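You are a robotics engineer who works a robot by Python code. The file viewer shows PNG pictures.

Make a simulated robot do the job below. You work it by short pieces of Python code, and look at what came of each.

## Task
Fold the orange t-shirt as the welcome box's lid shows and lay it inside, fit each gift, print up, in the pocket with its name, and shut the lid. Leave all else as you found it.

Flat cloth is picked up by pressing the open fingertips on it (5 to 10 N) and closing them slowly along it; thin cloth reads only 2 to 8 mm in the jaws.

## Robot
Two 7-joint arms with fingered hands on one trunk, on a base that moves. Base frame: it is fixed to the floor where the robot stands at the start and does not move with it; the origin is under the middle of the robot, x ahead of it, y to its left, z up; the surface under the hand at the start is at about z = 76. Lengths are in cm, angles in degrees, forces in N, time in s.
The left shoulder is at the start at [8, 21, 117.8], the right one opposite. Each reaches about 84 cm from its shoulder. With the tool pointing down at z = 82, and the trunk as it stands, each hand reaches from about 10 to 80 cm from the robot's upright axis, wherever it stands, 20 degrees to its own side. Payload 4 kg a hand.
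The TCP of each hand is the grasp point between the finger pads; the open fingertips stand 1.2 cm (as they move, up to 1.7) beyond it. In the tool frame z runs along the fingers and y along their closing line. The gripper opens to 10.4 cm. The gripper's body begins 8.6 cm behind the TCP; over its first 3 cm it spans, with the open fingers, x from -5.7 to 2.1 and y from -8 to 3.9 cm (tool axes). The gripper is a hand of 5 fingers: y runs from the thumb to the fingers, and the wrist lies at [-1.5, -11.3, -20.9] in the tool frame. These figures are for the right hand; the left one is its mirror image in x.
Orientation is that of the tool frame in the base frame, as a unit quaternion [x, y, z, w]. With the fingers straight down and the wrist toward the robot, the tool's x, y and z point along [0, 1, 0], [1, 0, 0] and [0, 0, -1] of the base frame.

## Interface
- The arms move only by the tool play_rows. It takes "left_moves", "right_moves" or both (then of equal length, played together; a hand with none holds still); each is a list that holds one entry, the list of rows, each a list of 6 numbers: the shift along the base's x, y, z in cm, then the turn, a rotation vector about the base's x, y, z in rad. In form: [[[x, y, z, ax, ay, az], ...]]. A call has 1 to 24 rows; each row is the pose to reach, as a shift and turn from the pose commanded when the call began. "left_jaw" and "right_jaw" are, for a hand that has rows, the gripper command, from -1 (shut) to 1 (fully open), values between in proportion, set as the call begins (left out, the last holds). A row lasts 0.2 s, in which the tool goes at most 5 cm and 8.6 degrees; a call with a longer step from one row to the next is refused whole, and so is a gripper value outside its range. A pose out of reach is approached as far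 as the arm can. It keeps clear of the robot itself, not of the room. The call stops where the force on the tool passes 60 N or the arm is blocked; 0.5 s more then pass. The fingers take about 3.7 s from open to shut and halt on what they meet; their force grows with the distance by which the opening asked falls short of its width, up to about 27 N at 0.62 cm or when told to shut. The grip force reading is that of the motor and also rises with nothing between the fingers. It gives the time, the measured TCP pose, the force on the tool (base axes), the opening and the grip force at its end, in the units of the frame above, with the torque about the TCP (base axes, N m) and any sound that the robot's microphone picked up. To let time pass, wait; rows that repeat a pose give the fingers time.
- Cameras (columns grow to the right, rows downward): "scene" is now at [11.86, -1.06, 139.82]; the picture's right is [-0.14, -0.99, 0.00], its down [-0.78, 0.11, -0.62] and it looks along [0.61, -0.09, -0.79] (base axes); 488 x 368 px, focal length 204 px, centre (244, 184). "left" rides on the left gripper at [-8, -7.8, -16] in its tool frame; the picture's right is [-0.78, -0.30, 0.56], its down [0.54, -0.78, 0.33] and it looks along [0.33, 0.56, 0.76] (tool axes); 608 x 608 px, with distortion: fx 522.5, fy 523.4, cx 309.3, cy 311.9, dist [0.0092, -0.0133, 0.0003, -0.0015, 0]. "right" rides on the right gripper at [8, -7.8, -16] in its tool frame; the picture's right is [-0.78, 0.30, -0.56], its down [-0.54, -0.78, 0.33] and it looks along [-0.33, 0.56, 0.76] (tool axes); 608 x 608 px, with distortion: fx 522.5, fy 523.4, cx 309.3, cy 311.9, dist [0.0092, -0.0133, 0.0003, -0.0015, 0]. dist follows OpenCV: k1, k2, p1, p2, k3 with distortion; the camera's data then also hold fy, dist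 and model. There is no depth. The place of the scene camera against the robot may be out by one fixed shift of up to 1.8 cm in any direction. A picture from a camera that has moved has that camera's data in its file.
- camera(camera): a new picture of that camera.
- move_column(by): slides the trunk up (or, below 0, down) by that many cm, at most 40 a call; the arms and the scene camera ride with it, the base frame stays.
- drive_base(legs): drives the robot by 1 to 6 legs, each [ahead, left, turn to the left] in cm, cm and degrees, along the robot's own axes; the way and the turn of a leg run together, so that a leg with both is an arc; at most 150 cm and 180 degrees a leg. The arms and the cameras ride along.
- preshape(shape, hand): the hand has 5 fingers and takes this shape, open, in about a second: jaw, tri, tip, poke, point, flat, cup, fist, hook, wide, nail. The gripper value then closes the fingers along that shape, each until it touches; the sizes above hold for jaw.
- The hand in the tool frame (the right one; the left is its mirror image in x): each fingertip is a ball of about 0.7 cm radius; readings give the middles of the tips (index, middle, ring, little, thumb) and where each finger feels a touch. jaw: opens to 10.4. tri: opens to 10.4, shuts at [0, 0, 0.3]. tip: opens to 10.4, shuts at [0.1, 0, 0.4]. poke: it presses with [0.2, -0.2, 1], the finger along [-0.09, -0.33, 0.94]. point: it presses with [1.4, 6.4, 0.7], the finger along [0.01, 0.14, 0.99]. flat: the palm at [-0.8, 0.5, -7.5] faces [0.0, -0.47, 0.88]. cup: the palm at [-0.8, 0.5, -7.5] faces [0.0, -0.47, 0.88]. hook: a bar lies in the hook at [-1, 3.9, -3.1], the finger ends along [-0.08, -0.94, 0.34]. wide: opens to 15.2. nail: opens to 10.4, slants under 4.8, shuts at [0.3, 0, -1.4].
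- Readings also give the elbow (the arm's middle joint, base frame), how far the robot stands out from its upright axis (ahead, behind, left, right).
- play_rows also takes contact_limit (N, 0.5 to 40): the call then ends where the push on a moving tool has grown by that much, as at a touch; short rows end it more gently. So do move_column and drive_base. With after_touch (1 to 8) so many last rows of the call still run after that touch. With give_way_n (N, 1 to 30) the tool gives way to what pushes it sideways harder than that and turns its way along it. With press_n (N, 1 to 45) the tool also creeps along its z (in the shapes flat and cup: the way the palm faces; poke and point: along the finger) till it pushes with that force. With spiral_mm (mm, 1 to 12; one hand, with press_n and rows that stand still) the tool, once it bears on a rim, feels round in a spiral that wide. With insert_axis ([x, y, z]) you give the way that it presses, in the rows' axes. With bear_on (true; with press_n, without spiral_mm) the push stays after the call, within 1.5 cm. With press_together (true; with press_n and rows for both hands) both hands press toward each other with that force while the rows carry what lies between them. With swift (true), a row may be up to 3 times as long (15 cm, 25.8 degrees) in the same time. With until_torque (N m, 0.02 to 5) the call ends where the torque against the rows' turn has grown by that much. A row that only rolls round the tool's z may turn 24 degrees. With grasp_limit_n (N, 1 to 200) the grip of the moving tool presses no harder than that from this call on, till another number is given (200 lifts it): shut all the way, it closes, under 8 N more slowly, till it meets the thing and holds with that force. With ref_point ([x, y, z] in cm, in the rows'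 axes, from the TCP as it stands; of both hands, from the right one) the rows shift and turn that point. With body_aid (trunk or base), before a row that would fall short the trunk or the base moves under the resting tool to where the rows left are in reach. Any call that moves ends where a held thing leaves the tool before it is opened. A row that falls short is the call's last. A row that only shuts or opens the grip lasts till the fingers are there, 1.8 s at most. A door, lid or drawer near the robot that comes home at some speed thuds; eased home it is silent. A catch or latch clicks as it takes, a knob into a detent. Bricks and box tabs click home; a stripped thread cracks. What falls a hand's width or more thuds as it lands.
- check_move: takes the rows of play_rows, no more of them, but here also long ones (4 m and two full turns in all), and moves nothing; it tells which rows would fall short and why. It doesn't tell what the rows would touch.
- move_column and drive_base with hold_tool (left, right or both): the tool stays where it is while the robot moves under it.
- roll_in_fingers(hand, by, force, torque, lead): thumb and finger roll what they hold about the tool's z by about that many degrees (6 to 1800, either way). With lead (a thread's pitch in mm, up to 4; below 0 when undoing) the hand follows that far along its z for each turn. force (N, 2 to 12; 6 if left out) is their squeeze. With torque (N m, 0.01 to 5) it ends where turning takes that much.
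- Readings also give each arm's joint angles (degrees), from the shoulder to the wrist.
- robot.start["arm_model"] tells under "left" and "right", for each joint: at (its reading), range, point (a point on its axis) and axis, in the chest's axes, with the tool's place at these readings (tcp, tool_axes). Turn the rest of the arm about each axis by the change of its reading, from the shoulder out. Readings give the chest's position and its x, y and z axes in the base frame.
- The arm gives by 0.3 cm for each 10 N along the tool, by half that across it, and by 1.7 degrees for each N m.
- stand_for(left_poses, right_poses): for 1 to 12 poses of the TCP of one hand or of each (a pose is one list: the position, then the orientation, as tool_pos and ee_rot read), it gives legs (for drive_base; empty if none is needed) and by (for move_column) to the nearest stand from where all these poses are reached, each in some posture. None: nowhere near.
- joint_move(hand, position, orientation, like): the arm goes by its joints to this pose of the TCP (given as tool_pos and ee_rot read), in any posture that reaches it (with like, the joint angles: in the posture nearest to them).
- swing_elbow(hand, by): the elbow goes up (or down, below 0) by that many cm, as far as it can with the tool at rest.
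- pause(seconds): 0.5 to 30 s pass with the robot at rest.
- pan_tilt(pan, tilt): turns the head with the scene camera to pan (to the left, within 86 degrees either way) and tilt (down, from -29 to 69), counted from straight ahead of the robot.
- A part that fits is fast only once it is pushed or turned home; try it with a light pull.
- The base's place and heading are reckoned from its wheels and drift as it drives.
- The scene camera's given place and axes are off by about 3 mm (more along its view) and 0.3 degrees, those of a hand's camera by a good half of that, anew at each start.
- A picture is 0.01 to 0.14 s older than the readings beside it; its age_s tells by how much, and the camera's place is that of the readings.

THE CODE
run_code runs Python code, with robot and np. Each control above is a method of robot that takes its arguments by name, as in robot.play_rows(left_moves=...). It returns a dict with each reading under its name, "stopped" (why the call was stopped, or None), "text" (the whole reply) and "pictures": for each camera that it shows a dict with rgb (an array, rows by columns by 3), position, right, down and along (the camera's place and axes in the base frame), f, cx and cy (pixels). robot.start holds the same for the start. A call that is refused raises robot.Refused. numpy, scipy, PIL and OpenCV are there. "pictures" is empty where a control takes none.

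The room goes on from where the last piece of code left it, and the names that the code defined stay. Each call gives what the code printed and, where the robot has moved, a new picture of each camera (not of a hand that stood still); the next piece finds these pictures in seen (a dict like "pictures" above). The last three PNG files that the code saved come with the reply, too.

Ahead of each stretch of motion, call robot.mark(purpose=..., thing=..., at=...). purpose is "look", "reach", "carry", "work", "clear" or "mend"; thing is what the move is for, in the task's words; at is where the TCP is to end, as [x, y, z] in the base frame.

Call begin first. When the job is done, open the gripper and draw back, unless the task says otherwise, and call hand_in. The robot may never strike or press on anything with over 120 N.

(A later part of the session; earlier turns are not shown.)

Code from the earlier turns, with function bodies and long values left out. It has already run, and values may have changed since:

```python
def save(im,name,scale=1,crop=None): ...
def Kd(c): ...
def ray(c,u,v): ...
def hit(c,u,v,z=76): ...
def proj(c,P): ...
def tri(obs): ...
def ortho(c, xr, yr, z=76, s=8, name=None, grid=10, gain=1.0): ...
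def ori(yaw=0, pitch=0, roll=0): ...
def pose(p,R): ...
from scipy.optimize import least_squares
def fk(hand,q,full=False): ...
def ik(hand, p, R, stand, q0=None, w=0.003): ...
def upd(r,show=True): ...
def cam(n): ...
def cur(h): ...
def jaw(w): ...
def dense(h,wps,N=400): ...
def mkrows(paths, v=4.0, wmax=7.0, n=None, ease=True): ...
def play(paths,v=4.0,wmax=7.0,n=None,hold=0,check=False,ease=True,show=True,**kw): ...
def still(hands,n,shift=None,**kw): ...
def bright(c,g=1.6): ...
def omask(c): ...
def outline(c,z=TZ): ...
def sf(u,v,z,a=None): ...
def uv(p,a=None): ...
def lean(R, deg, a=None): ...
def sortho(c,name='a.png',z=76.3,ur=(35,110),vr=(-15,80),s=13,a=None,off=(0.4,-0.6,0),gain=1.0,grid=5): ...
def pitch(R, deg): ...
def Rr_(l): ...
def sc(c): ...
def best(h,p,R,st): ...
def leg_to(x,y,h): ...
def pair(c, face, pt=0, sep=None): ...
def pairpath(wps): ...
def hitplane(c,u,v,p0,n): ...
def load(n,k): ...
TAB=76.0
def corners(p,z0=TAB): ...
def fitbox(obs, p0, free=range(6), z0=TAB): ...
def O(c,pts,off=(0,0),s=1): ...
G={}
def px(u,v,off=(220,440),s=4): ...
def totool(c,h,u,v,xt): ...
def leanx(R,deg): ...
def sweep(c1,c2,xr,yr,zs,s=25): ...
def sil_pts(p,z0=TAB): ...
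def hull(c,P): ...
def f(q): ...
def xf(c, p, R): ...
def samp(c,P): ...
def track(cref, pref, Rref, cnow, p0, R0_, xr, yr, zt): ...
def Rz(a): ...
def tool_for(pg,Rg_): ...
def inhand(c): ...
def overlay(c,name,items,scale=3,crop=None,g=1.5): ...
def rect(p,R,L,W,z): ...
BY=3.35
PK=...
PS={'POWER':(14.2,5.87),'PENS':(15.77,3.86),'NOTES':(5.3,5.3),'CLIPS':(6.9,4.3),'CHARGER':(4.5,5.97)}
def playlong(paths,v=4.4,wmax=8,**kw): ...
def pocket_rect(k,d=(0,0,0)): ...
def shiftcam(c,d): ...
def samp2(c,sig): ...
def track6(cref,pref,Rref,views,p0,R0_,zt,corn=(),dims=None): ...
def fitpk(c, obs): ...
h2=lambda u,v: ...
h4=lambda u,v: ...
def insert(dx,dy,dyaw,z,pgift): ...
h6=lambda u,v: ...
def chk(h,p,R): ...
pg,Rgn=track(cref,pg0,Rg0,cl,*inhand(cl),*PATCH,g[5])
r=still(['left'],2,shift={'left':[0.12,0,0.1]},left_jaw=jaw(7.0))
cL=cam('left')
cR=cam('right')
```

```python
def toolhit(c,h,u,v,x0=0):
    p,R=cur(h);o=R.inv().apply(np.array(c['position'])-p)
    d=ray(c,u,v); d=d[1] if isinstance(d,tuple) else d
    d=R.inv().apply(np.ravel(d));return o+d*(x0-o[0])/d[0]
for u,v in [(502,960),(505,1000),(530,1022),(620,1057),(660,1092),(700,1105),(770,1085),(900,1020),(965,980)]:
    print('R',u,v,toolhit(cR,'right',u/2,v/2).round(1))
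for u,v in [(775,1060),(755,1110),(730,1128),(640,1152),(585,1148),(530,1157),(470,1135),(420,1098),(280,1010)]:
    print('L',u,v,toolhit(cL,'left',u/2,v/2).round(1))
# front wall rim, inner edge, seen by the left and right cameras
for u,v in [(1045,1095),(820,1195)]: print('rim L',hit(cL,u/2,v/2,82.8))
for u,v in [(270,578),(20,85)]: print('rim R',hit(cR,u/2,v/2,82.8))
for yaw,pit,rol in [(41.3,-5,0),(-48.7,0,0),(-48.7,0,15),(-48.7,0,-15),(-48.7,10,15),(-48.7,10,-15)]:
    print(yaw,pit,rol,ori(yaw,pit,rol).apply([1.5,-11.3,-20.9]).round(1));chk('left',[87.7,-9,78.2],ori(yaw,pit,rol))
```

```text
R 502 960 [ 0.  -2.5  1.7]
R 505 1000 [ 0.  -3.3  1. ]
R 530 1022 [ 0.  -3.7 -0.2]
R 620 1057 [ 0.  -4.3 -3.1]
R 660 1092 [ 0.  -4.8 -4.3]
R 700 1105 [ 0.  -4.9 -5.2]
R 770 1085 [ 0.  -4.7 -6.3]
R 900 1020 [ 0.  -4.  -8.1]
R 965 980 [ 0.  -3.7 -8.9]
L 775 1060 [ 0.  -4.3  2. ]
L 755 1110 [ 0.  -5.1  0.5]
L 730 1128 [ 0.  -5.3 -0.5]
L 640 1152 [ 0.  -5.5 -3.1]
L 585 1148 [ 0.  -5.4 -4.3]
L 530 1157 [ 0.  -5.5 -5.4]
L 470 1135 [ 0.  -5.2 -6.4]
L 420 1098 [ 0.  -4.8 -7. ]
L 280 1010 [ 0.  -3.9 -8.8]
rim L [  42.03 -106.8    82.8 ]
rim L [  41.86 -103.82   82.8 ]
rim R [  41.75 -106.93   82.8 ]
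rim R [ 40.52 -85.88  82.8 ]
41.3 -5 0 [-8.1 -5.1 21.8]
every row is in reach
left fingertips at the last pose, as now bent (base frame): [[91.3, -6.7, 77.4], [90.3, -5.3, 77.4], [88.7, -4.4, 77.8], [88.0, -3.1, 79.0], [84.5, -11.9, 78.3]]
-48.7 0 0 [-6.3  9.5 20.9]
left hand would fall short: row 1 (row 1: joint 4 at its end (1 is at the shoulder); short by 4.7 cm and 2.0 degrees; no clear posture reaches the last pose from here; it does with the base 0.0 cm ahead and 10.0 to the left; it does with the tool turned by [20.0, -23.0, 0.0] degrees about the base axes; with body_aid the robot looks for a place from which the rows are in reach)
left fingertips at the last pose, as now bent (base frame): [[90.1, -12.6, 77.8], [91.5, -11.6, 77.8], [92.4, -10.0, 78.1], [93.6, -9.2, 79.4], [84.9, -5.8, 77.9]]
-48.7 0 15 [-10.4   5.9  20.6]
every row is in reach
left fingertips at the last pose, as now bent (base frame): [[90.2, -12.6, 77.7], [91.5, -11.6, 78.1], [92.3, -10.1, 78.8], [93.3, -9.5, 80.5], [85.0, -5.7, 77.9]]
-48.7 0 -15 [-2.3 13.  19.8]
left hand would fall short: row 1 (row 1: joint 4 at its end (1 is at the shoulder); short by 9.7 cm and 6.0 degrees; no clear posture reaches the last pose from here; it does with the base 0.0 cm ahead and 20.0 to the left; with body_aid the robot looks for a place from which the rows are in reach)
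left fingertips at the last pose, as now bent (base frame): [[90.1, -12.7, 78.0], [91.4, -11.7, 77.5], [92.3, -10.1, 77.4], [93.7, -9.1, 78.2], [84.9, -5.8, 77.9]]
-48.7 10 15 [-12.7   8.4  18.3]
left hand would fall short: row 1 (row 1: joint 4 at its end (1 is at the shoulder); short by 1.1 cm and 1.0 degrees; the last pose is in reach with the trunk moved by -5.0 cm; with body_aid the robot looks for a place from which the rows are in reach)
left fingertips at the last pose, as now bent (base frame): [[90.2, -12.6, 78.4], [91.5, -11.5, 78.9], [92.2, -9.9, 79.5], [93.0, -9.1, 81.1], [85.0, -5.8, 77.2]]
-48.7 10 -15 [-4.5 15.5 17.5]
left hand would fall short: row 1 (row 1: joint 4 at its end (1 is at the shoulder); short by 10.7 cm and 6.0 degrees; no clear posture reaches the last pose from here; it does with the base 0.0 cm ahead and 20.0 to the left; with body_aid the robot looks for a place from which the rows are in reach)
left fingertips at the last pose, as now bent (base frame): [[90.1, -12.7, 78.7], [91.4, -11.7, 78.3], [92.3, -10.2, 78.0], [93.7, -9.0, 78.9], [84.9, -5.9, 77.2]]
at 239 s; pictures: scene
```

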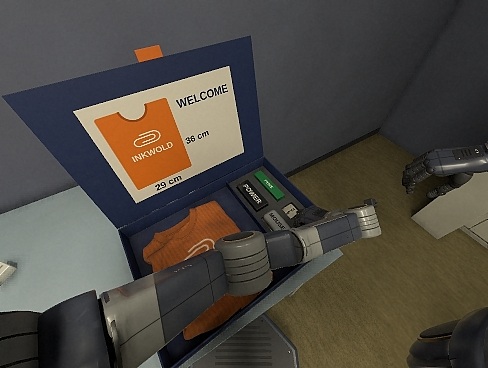

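```python
p,R=cur('left')
P1={'left':[(p+[0.1,0,3],R),(p+[1.5,1.5,7.5],R)]}
r=play(P1,v=3.0,show=False)
print(r['stopped'],cur('left')[0])
Rh=ori(41.3,-7)
ph=np.array([87.7,-9,85.5])-3*Rz(41.3).apply([1,0,0])
robot.mark(purpose='reach',thing='CHARGER gift',at=[87.7,-9,78.2])
P={'left':[([57,-88,89.5],ori(4,-5)),([66,-68,90],ori(12,-5)),([71,-47,90],ori(24,-5)),([78,-27,88.5],ori(35,-6)),(ph,Rh)]}
print(len(mkrows(P,4.6,8)['left']))
r=playlong(P,v=4.6,left_jaw=jaw(5.8))
cL=cam('left');cR=cam('right');print(r['stopped'])
overlay(cR,'a.png',[(pocket_rect(k),(255,255,0)) for k in ('CLIPS','CHARGER','NOTES')],scale=3,crop=(30,60,430,330))
overlay(cL,'b.png',[(rect(np.array([87.7,-9,76]),Rz(-48.7),5.62,4.08,z),(255,255,0)) for z in (0,2.78)],scale=2,g=1.0)
```

```text
None [ 49.76 -99.87  86.85]
23
t 246.1 stopped: None base [23.51, -58.74, -31.3] chest z 121.58
  left [ 85.48 -11.08  85.47] q [ 0.41  0.91 -0.06 -0.03] F [-0.7, 0.8, -1.7] w 5.74 gf 0.1 elb [51.2, -16.4, 121.6] J [  99   88 -119   64   75  -41   52]
  right [  36.77 -118.5   102.74] q [0.43 0.9  0.   0.  ] F [-1.3, -2.8, -0.5] w 3.07 gf 0.1 elb [10.6, -106.9, 109.9] J [  74   70  -52   70   94 -110  -74]
  > left joints allow a turn about the tool's z of: [80.0, -80.0]
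  > stops so far: 1
None
at 246 s; pictures: scene, left, a.png, b.png
```

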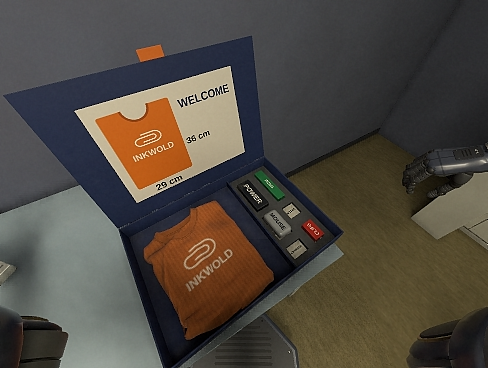

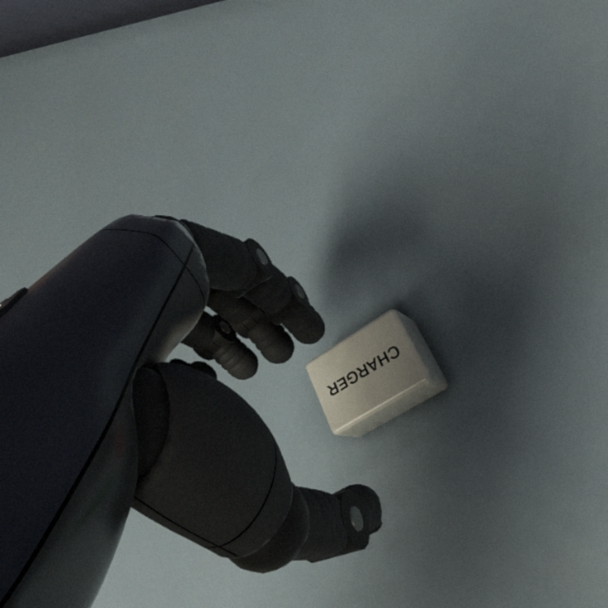

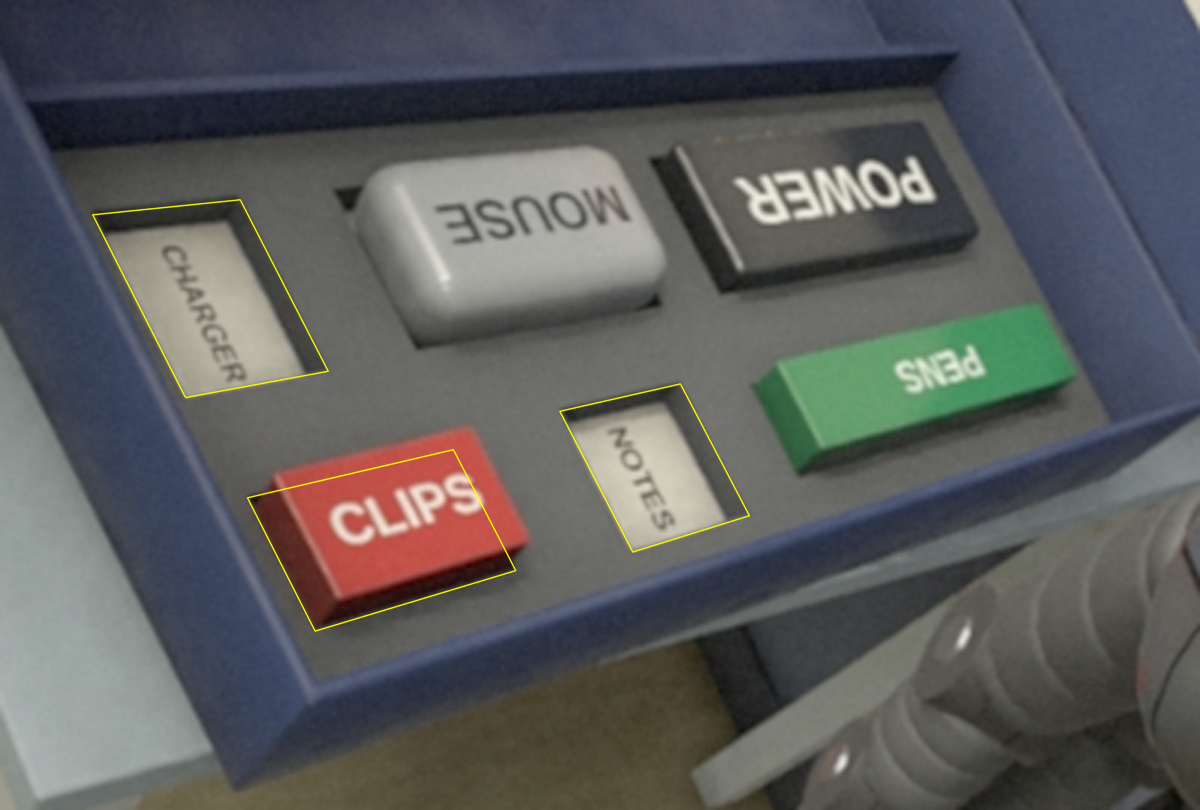

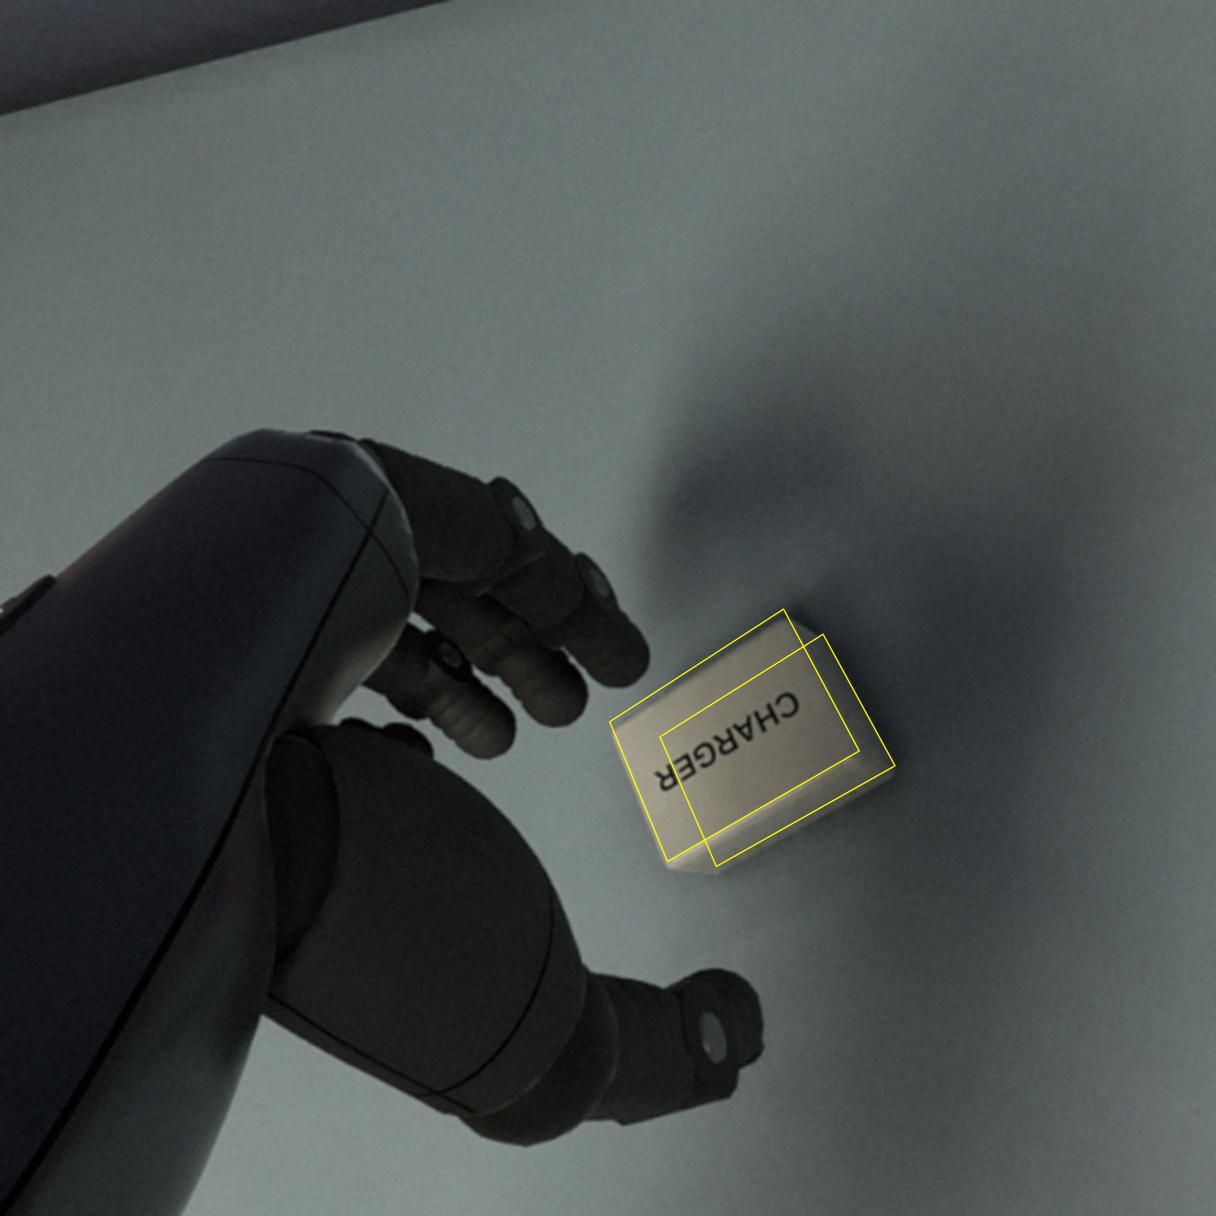

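```python
overlay(cL,'b.png',[],scale=6,crop=(290,295,460,450),g=1.2)
cRef=cL
```

```text
at 246 s; pictures: b.png
```

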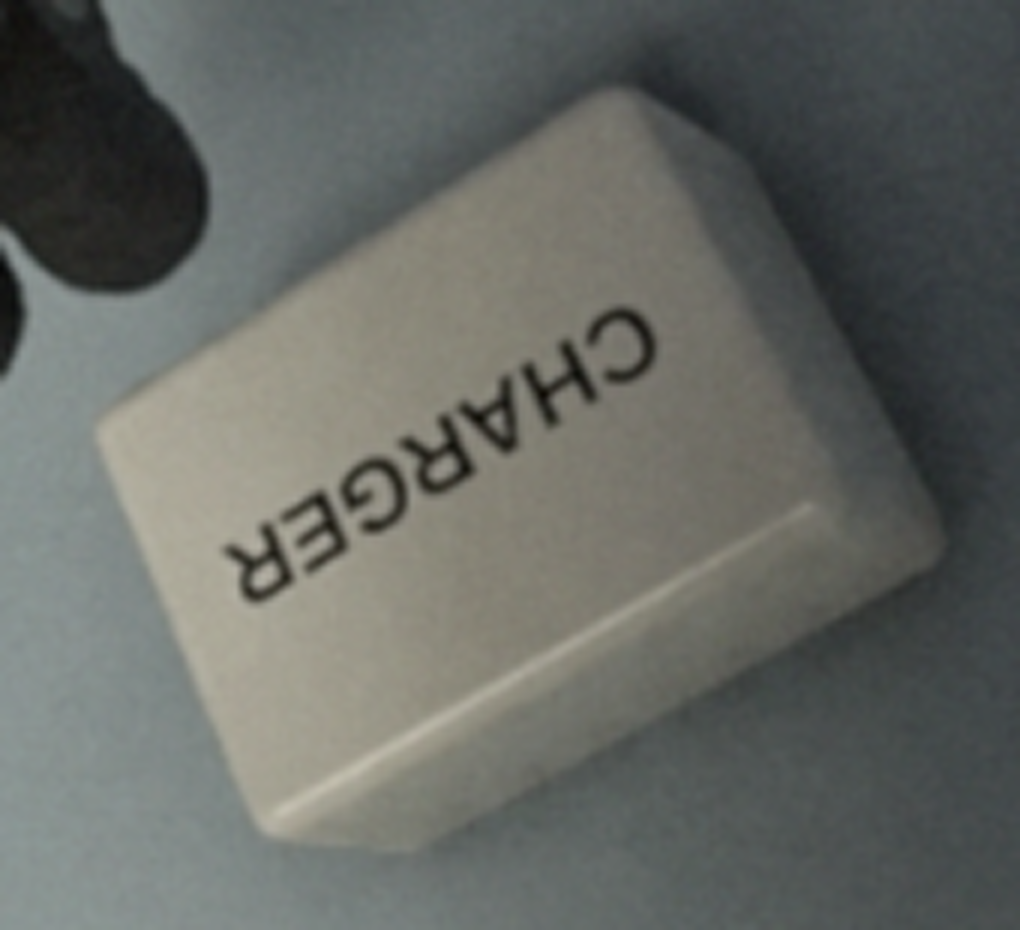

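```python
def fitsil(c,pts,off,s,p0,r0,free=range(7)):
    o=np.array(c['position']);D=np.array([ray(c,(u+.5)/s-.5+off[0],(v+.5)/s-.5+off[1]) for u,v in pts]);free=list(free)
    p0=np.r_[p0,r0].astype(float)
    def f(x):
        p=p0.copy();p[free]=x;R=Rz(p[2]).inv();cen=np.array([p[0],p[1],TAB+p[5]/2]);h=p[3:6]/2-p[6]
        oo=R.apply(o-cen);dd=R.apply(D);t=np.linalg.norm(oo)+np.linspace(-6,6,601)
        Q=np.abs(oo+dd[:,None,:]*t[None,:,None])-h
        sd=np.linalg.norm(np.maximum(Q,0),axis=2)+np.minimum(Q.max(2),0)
        return sd.min(1)-p[6]
    s_=least_squares(f,p0[free],diff_step=1e-4);p0[free]=s_.x;return p0,np.sqrt(np.mean(s_.fun**2))
pts=[(130,392),(350,246),(570,101),(615,85),(690,122),(735,152),(780,220),(860,365),(930,495),(945,540),(900,582),(680,705),(450,835),(400,852),(300,843),(265,828),(240,780),(170,615),(105,460),(97,435)]
gf,e=fitsil(cRef,pts,(290,295),6,[87.5,-9.1,-48.7,5.62,4.08,2.78],0.35);print(TAB,gf,e)
gf2,e=fitsil(cRef,pts,(290,295),6,[87.5,-9.1,-48.7,5.62,4.08,2.78],0.35,free=[0,1,2,3,4,6]);print(gf2,e)
overlay(cRef,'b.png',[(rect(np.array([gf[0],gf[1],TAB]),Rz(gf[2]),gf[3],gf[4],z),(255,255,0)) for z in (0,gf[5])],scale=6,crop=(290,295,460,450),g=1.2)
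```

```text
76.0 [ 87.52  -9.14 -48.32   5.83   4.25   3.     0.37] 0.009297484845804749
[ 87.53  -9.07 -48.39   5.89   4.31   2.78   0.34] 0.01827322790176707
at 246 s; pictures: b.png
```

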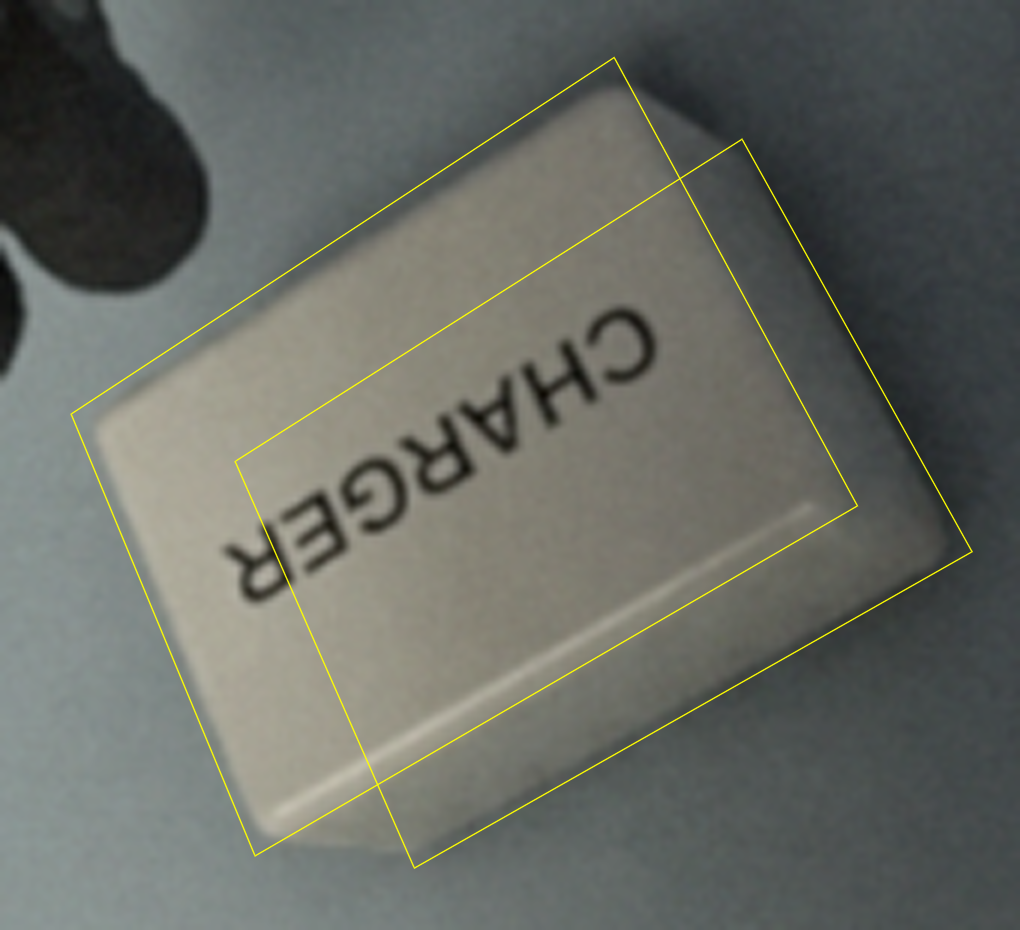

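```python
gC=gf.copy();pg0=np.array([gC[0],gC[1],TAB]);Rg0=Rz(gC[2])
yaw=gC[2]+90;RG=ori(yaw,-6.5)
pG=np.array([gC[0],gC[1],78.25])+Rz(yaw).apply([0.0,-0.4,0])
robot.mark(purpose='reach',thing='CHARGER gift',at=pG.round(1).tolist())
r=play({'left':[(pG+[-0.3,-0.25,4.2],RG),(pG+[0,0,2.4],RG),(pG,RG)]},v=1.8)
print(r['stopped'],r['left_touch'] if 'left_touch' in r else None)
cL=cam('left')
overlay(cL,'b.png',[(rect(pg0,Rg0,gC[3],gC[4],z),(255,255,0)) for z in (0,gC[5])],scale=2,g=1.3)
```

```text
t 247.8 stopped: None base [23.51, -58.74, -31.3] chest z 121.65
  left [87.83 -9.39 78.23] q [ 0.41  0.91 -0.05 -0.02] F [-0.4, 1.0, -0.2] w 5.74 gf 0.1 elb [54.5, -18.4, 115.7] J [  92   77 -119   46   78  -35   44]
  right [  36.78 -118.49  102.74] q [0.43 0.9  0.   0.  ] F [-1.1, -2.2, 0.7] w 3.07 gf 0.1 elb [10.6, -106.9, 109.9] J [  75   69  -52   70   94 -110  -74]
  > left joints allow a turn about the tool's z of: [10.0, -60.0]
  > stops so far: 1
None None
at 248 s; pictures: scene, left, b.png
```

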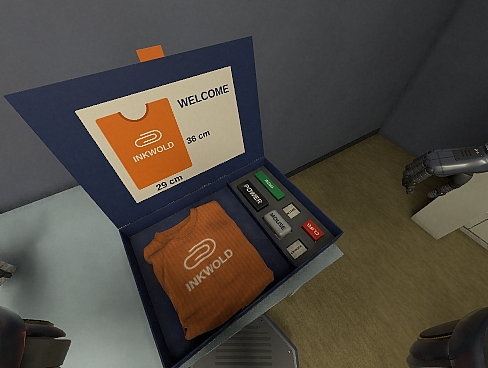

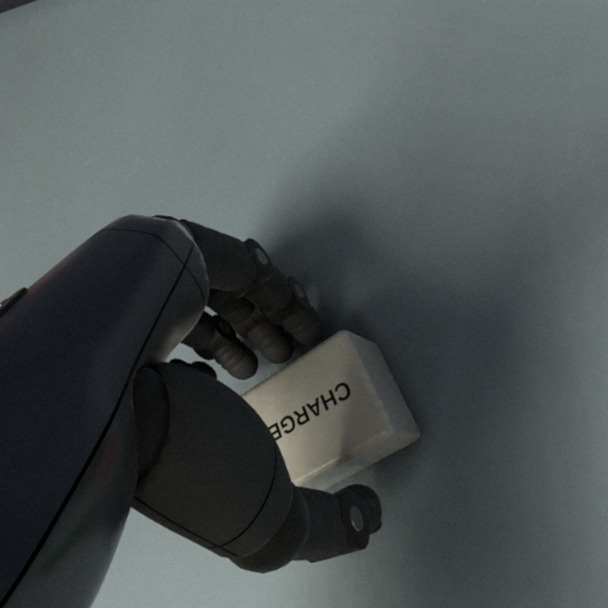

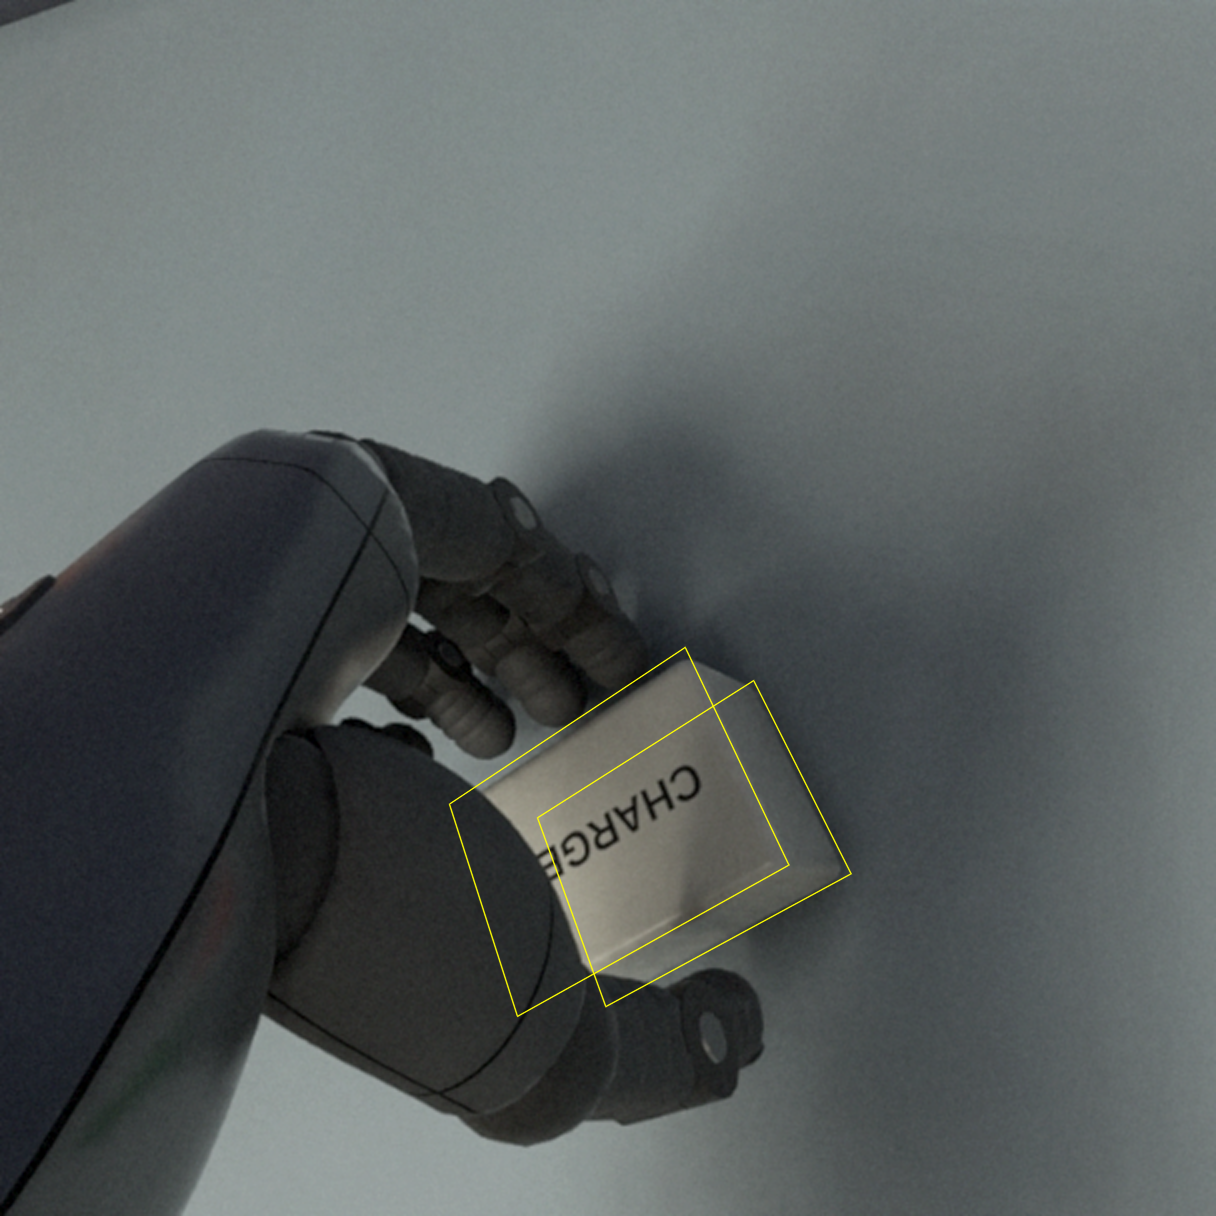

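```python
cPre=cL
PATCH=((-0.6,2.2),(-1.0,1.0));H=gC[5]
pgp,Rgp=track(cRef,pg0,Rg0,cPre,pg0,Rg0,*PATCH,H);print(pgp)
r=still(['left'],3,left_jaw=-1,grasp_limit_n=10)
print([l for l in r['text'].split('\n') if 'tips' in l and 'left' in l])
cL=cam('left')
pg,Rgn=track(cRef,pg0,Rg0,cL,pg0,Rg0,*PATCH,H)
pG,RG=cur('left');IN=(RG.inv().apply(pg-pG),RG.inv()*Rgn);print(pg,Rgn.as_euler('xyz',degrees=True),IN[0])
cHeld=cL
overlay(cL,'b.png',[(rect(pg,Rgn,gC[3],gC[4],z),(255,255,0)) for z in (0,gC[5])],scale=3,crop=(180,280,480,580),g=1.3)
```

```text
track [ 0.01 -0.01 -0.02] 0.966
[87.52 -9.15 76.  ]
t 249.5 stopped: None base [23.51, -58.74, -31.3] chest z 121.65
  left [87.79 -9.38 78.22] q [ 0.41  0.91 -0.05 -0.02] F [0.0, 1.9, -0.3] w 3.89 gf 10.1 elb [54.4, -18.4, 115.7] J [  92   77 -119   46   77  -35   44]
  right [  36.78 -118.49  102.74] q [0.43 0.9  0.   0.  ] F [-1.2, -2.3, 0.7] w 3.07 gf 0.0 elb [10.6, -106.9, 109.9] J [  75   69  -52   70   94 -110  -74]
  > left_mean force: [-0.22, 1.53, -0.18]
  > left_touch: [[-0.6, 2.07, 0.38], [1.11, 2.0, 0.43], [2.8, 1.95, 0.08], -, [-0.12, -2.21, 0.16]]
  > right_mean force: [-1.13, -2.28, 0.7]
  > left joints allow a turn about the tool's z of: [10.0, -60.0]
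  > stops so far: 1
['left_fingertips: [[-0.56, 2.64, 0.39], [1.15, 2.46, 0.4], [2.83, 2.38, -0.06], [4.35, 4.29, -1.33], [-0.12, -2.66, 0.26]]']
track [-0.04  0.02  2.91] 0.965
[87.51 -9.1  76.  ] [  0.     0.   -45.42] [0.41 0.23 2.21]
at 250 s; pictures: scene, left, b.png
```

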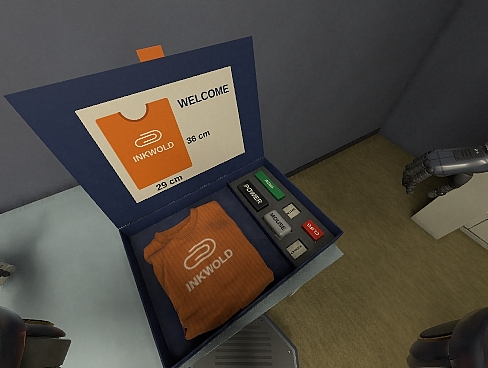

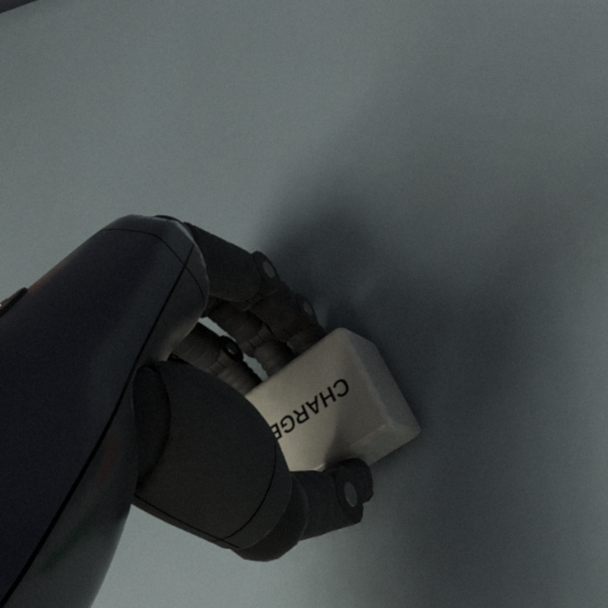

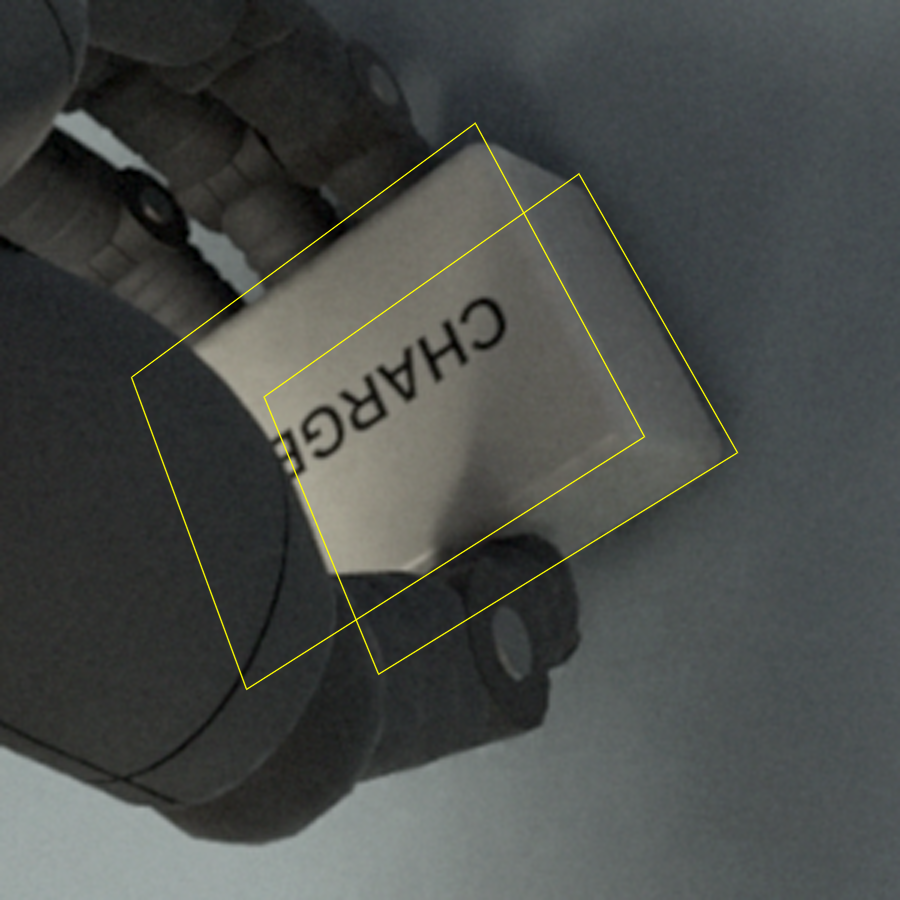

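```python
Rgt=Rz(BY-90);pgt=np.array([PK['CHARGER'][0]+0.2,PK['CHARGER'][1],79.3])
pt,Rt=tool_for(pgt,Rgt);print(pt,Rt.as_quat())
p,R=cur('left')
robot.mark(purpose='carry',thing='CHARGER gift',at=(pt-[0,0,2.3]).round(1).tolist())
P={'left':[(p+[0,0,3],R),(p+[-2,-3,8],ori(39,-6.5)),([77,-29,89],ori(31,-6.5)),([68,-49,90],ori(20,-6.5)),([58,-72,90],ori(8,-6.5)),(pt+[1.6,2.2,7.2],Rt),(pt+[0.1,0,3.5],Rt),(pt,Rt)]}
print(len(mkrows(P,4.4,8)['left']))
r=playlong(P,cut=2)
cL=cam('left');cR=cam('right');print(r['stopped'])
p_,R_=inhand(cL);pg,Rgn=track(cRef,pg0,Rg0,cL,p_,R_,*PATCH,H);print(pg,Rgn.as_euler('xyz',degrees=True))
it=[(rect(pg,Rgn,gC[3],gC[4],z),(0,255,255)) for z in (0,gC[5])]
overlay(cL,'b.png',[(pocket_rect('CHARGER',(0.2,0,0)),(255,255,0))]+it,scale=3,crop=(180,260,520,600),g=1.5)
overlay(cR,'a.png',[(pocket_rect('CHARGER'),(255,255,0))]+it,scale=5,crop=(20,60,240,280))
```

```text
[ 46.25 -93.45  81.52] [ 0.7   0.71 -0.04 -0.04]
25
t 256.1 stopped: None base [23.51, -58.74, -31.3] chest z 121.66
  left [ 46.26 -93.43  81.56] q [ 0.7   0.71 -0.04 -0.04] F [1.3, 1.2, -3.1] w 3.7 gf 9.6 elb [55.8, -69.6, 112.4] J [ -33   71 -100   59   54  -91  130]
  right [  36.71 -118.62  102.68] q [0.43 0.9  0.   0.  ] F [0.3, -2.5, 0.5] w 3.07 gf 0.0 elb [10.6, -106.9, 109.9] J [  75   69  -52   70   94 -110  -74]
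  > left_touch: [[-0.59, 2.17, 0.53], [1.16, 2.02, 0.47], [2.69, 1.85, 0.11], -, [-0.06, -2.12, 0.29]]
  > left joints allow a turn about the tool's z of: [100.0, -50.0]
  > stops so far: 1
None
track [-0.03  0.   -1.16] 0.922
[ 46.25 -93.    79.34] [  0.23   0.11 -87.81]
at 256 s; pictures: scene, left, b.png, a.png
```

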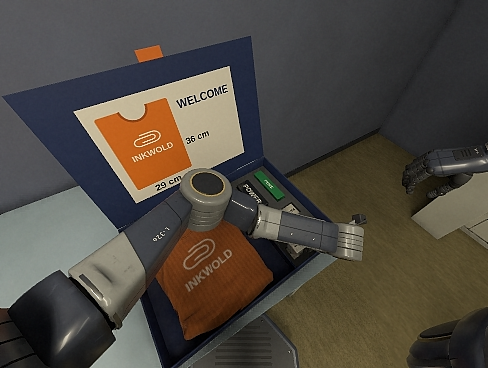

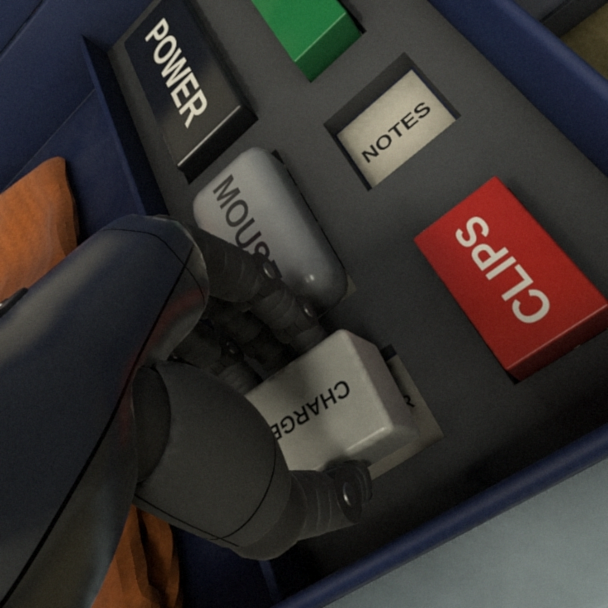

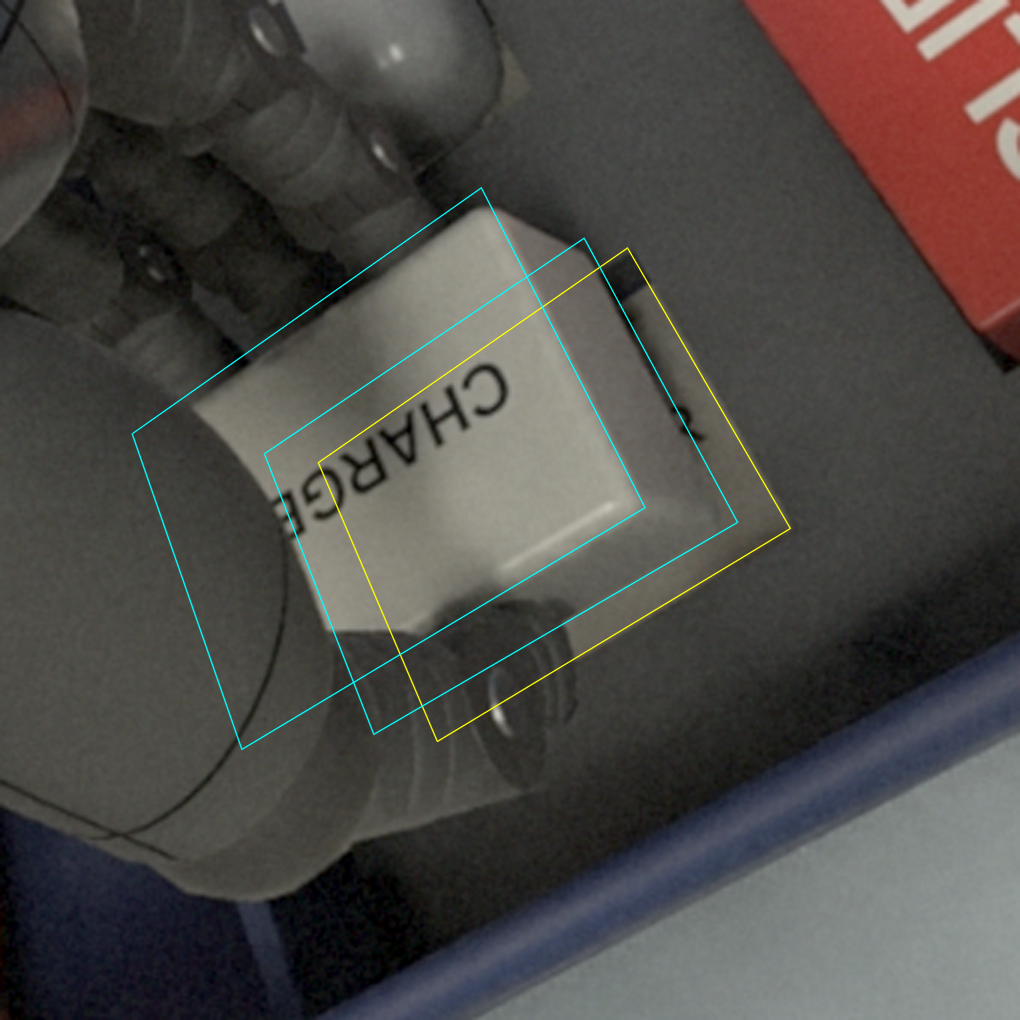

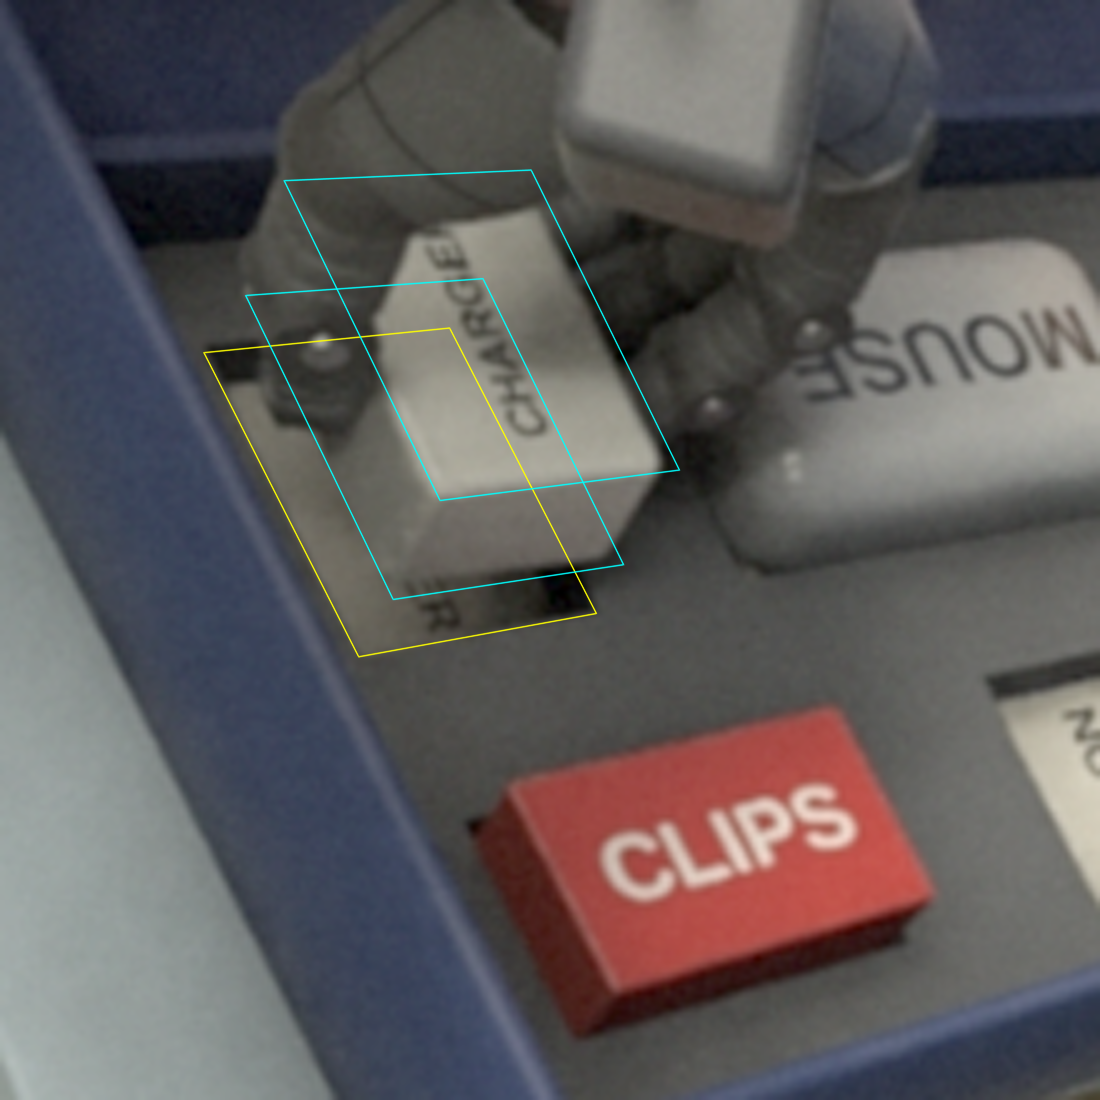

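```python
r=insert(-0.02,0.03,1.0,79.2,pg)
cL=cam('left');cR=cam('right')
p_,R_=inhand(cL);pg,Rgn=track(cRef,pg0,Rg0,cL,p_,R_,*PATCH,H);print(pg,Rgn.as_euler('xyz',degrees=True))
it=[(rect(pg,Rgn,gC[3],gC[4],z),(0,255,255)) for z in (gC[5],)]
overlay(cL,'b.png',[(pocket_rect('CHARGER',(0.2,0,0)),(255,255,0))]+it,scale=3,crop=(180,260,520,600),g=1.5)
overlay(cR,'a.png',[(pocket_rect('CHARGER'),(255,255,0))]+it,scale=5,crop=(20,60,240,280))
```

```text
t 257.6 stopped: None base [23.51, -58.74, -31.3] chest z 121.66
  left [ 46.23 -93.42  79.2 ] q [ 0.7   0.71 -0.04 -0.04] F [1.0, -0.3, -2.2] w 3.7 gf 9.9 elb [55.0, -69.5, 111.1] J [ -34   69 -100   55   53  -89  130]
  right [  36.7  -118.64  102.67] q [0.43 0.9  0.   0.  ] F [0.3, -2.6, 0.5] w 3.07 gf 0.0 elb [10.6, -106.9, 109.9] J [  75   69  -52   70   94 -110  -74]
  > left_touch: [[-0.66, 2.07, 0.56], [1.11, 1.97, 0.5], [2.68, 1.93, 0.12], -, [-0.05, -2.26, 0.34]]
  > left joints allow a turn about the tool's z of: [110.0, -50.0]
  > stops so far: 1
track [-0.04  0.01 -1.26] 0.918
[ 46.22 -92.98  76.98] [  0.15   0.26 -86.86]
at 258 s; pictures: scene, left, b.png, a.png
```

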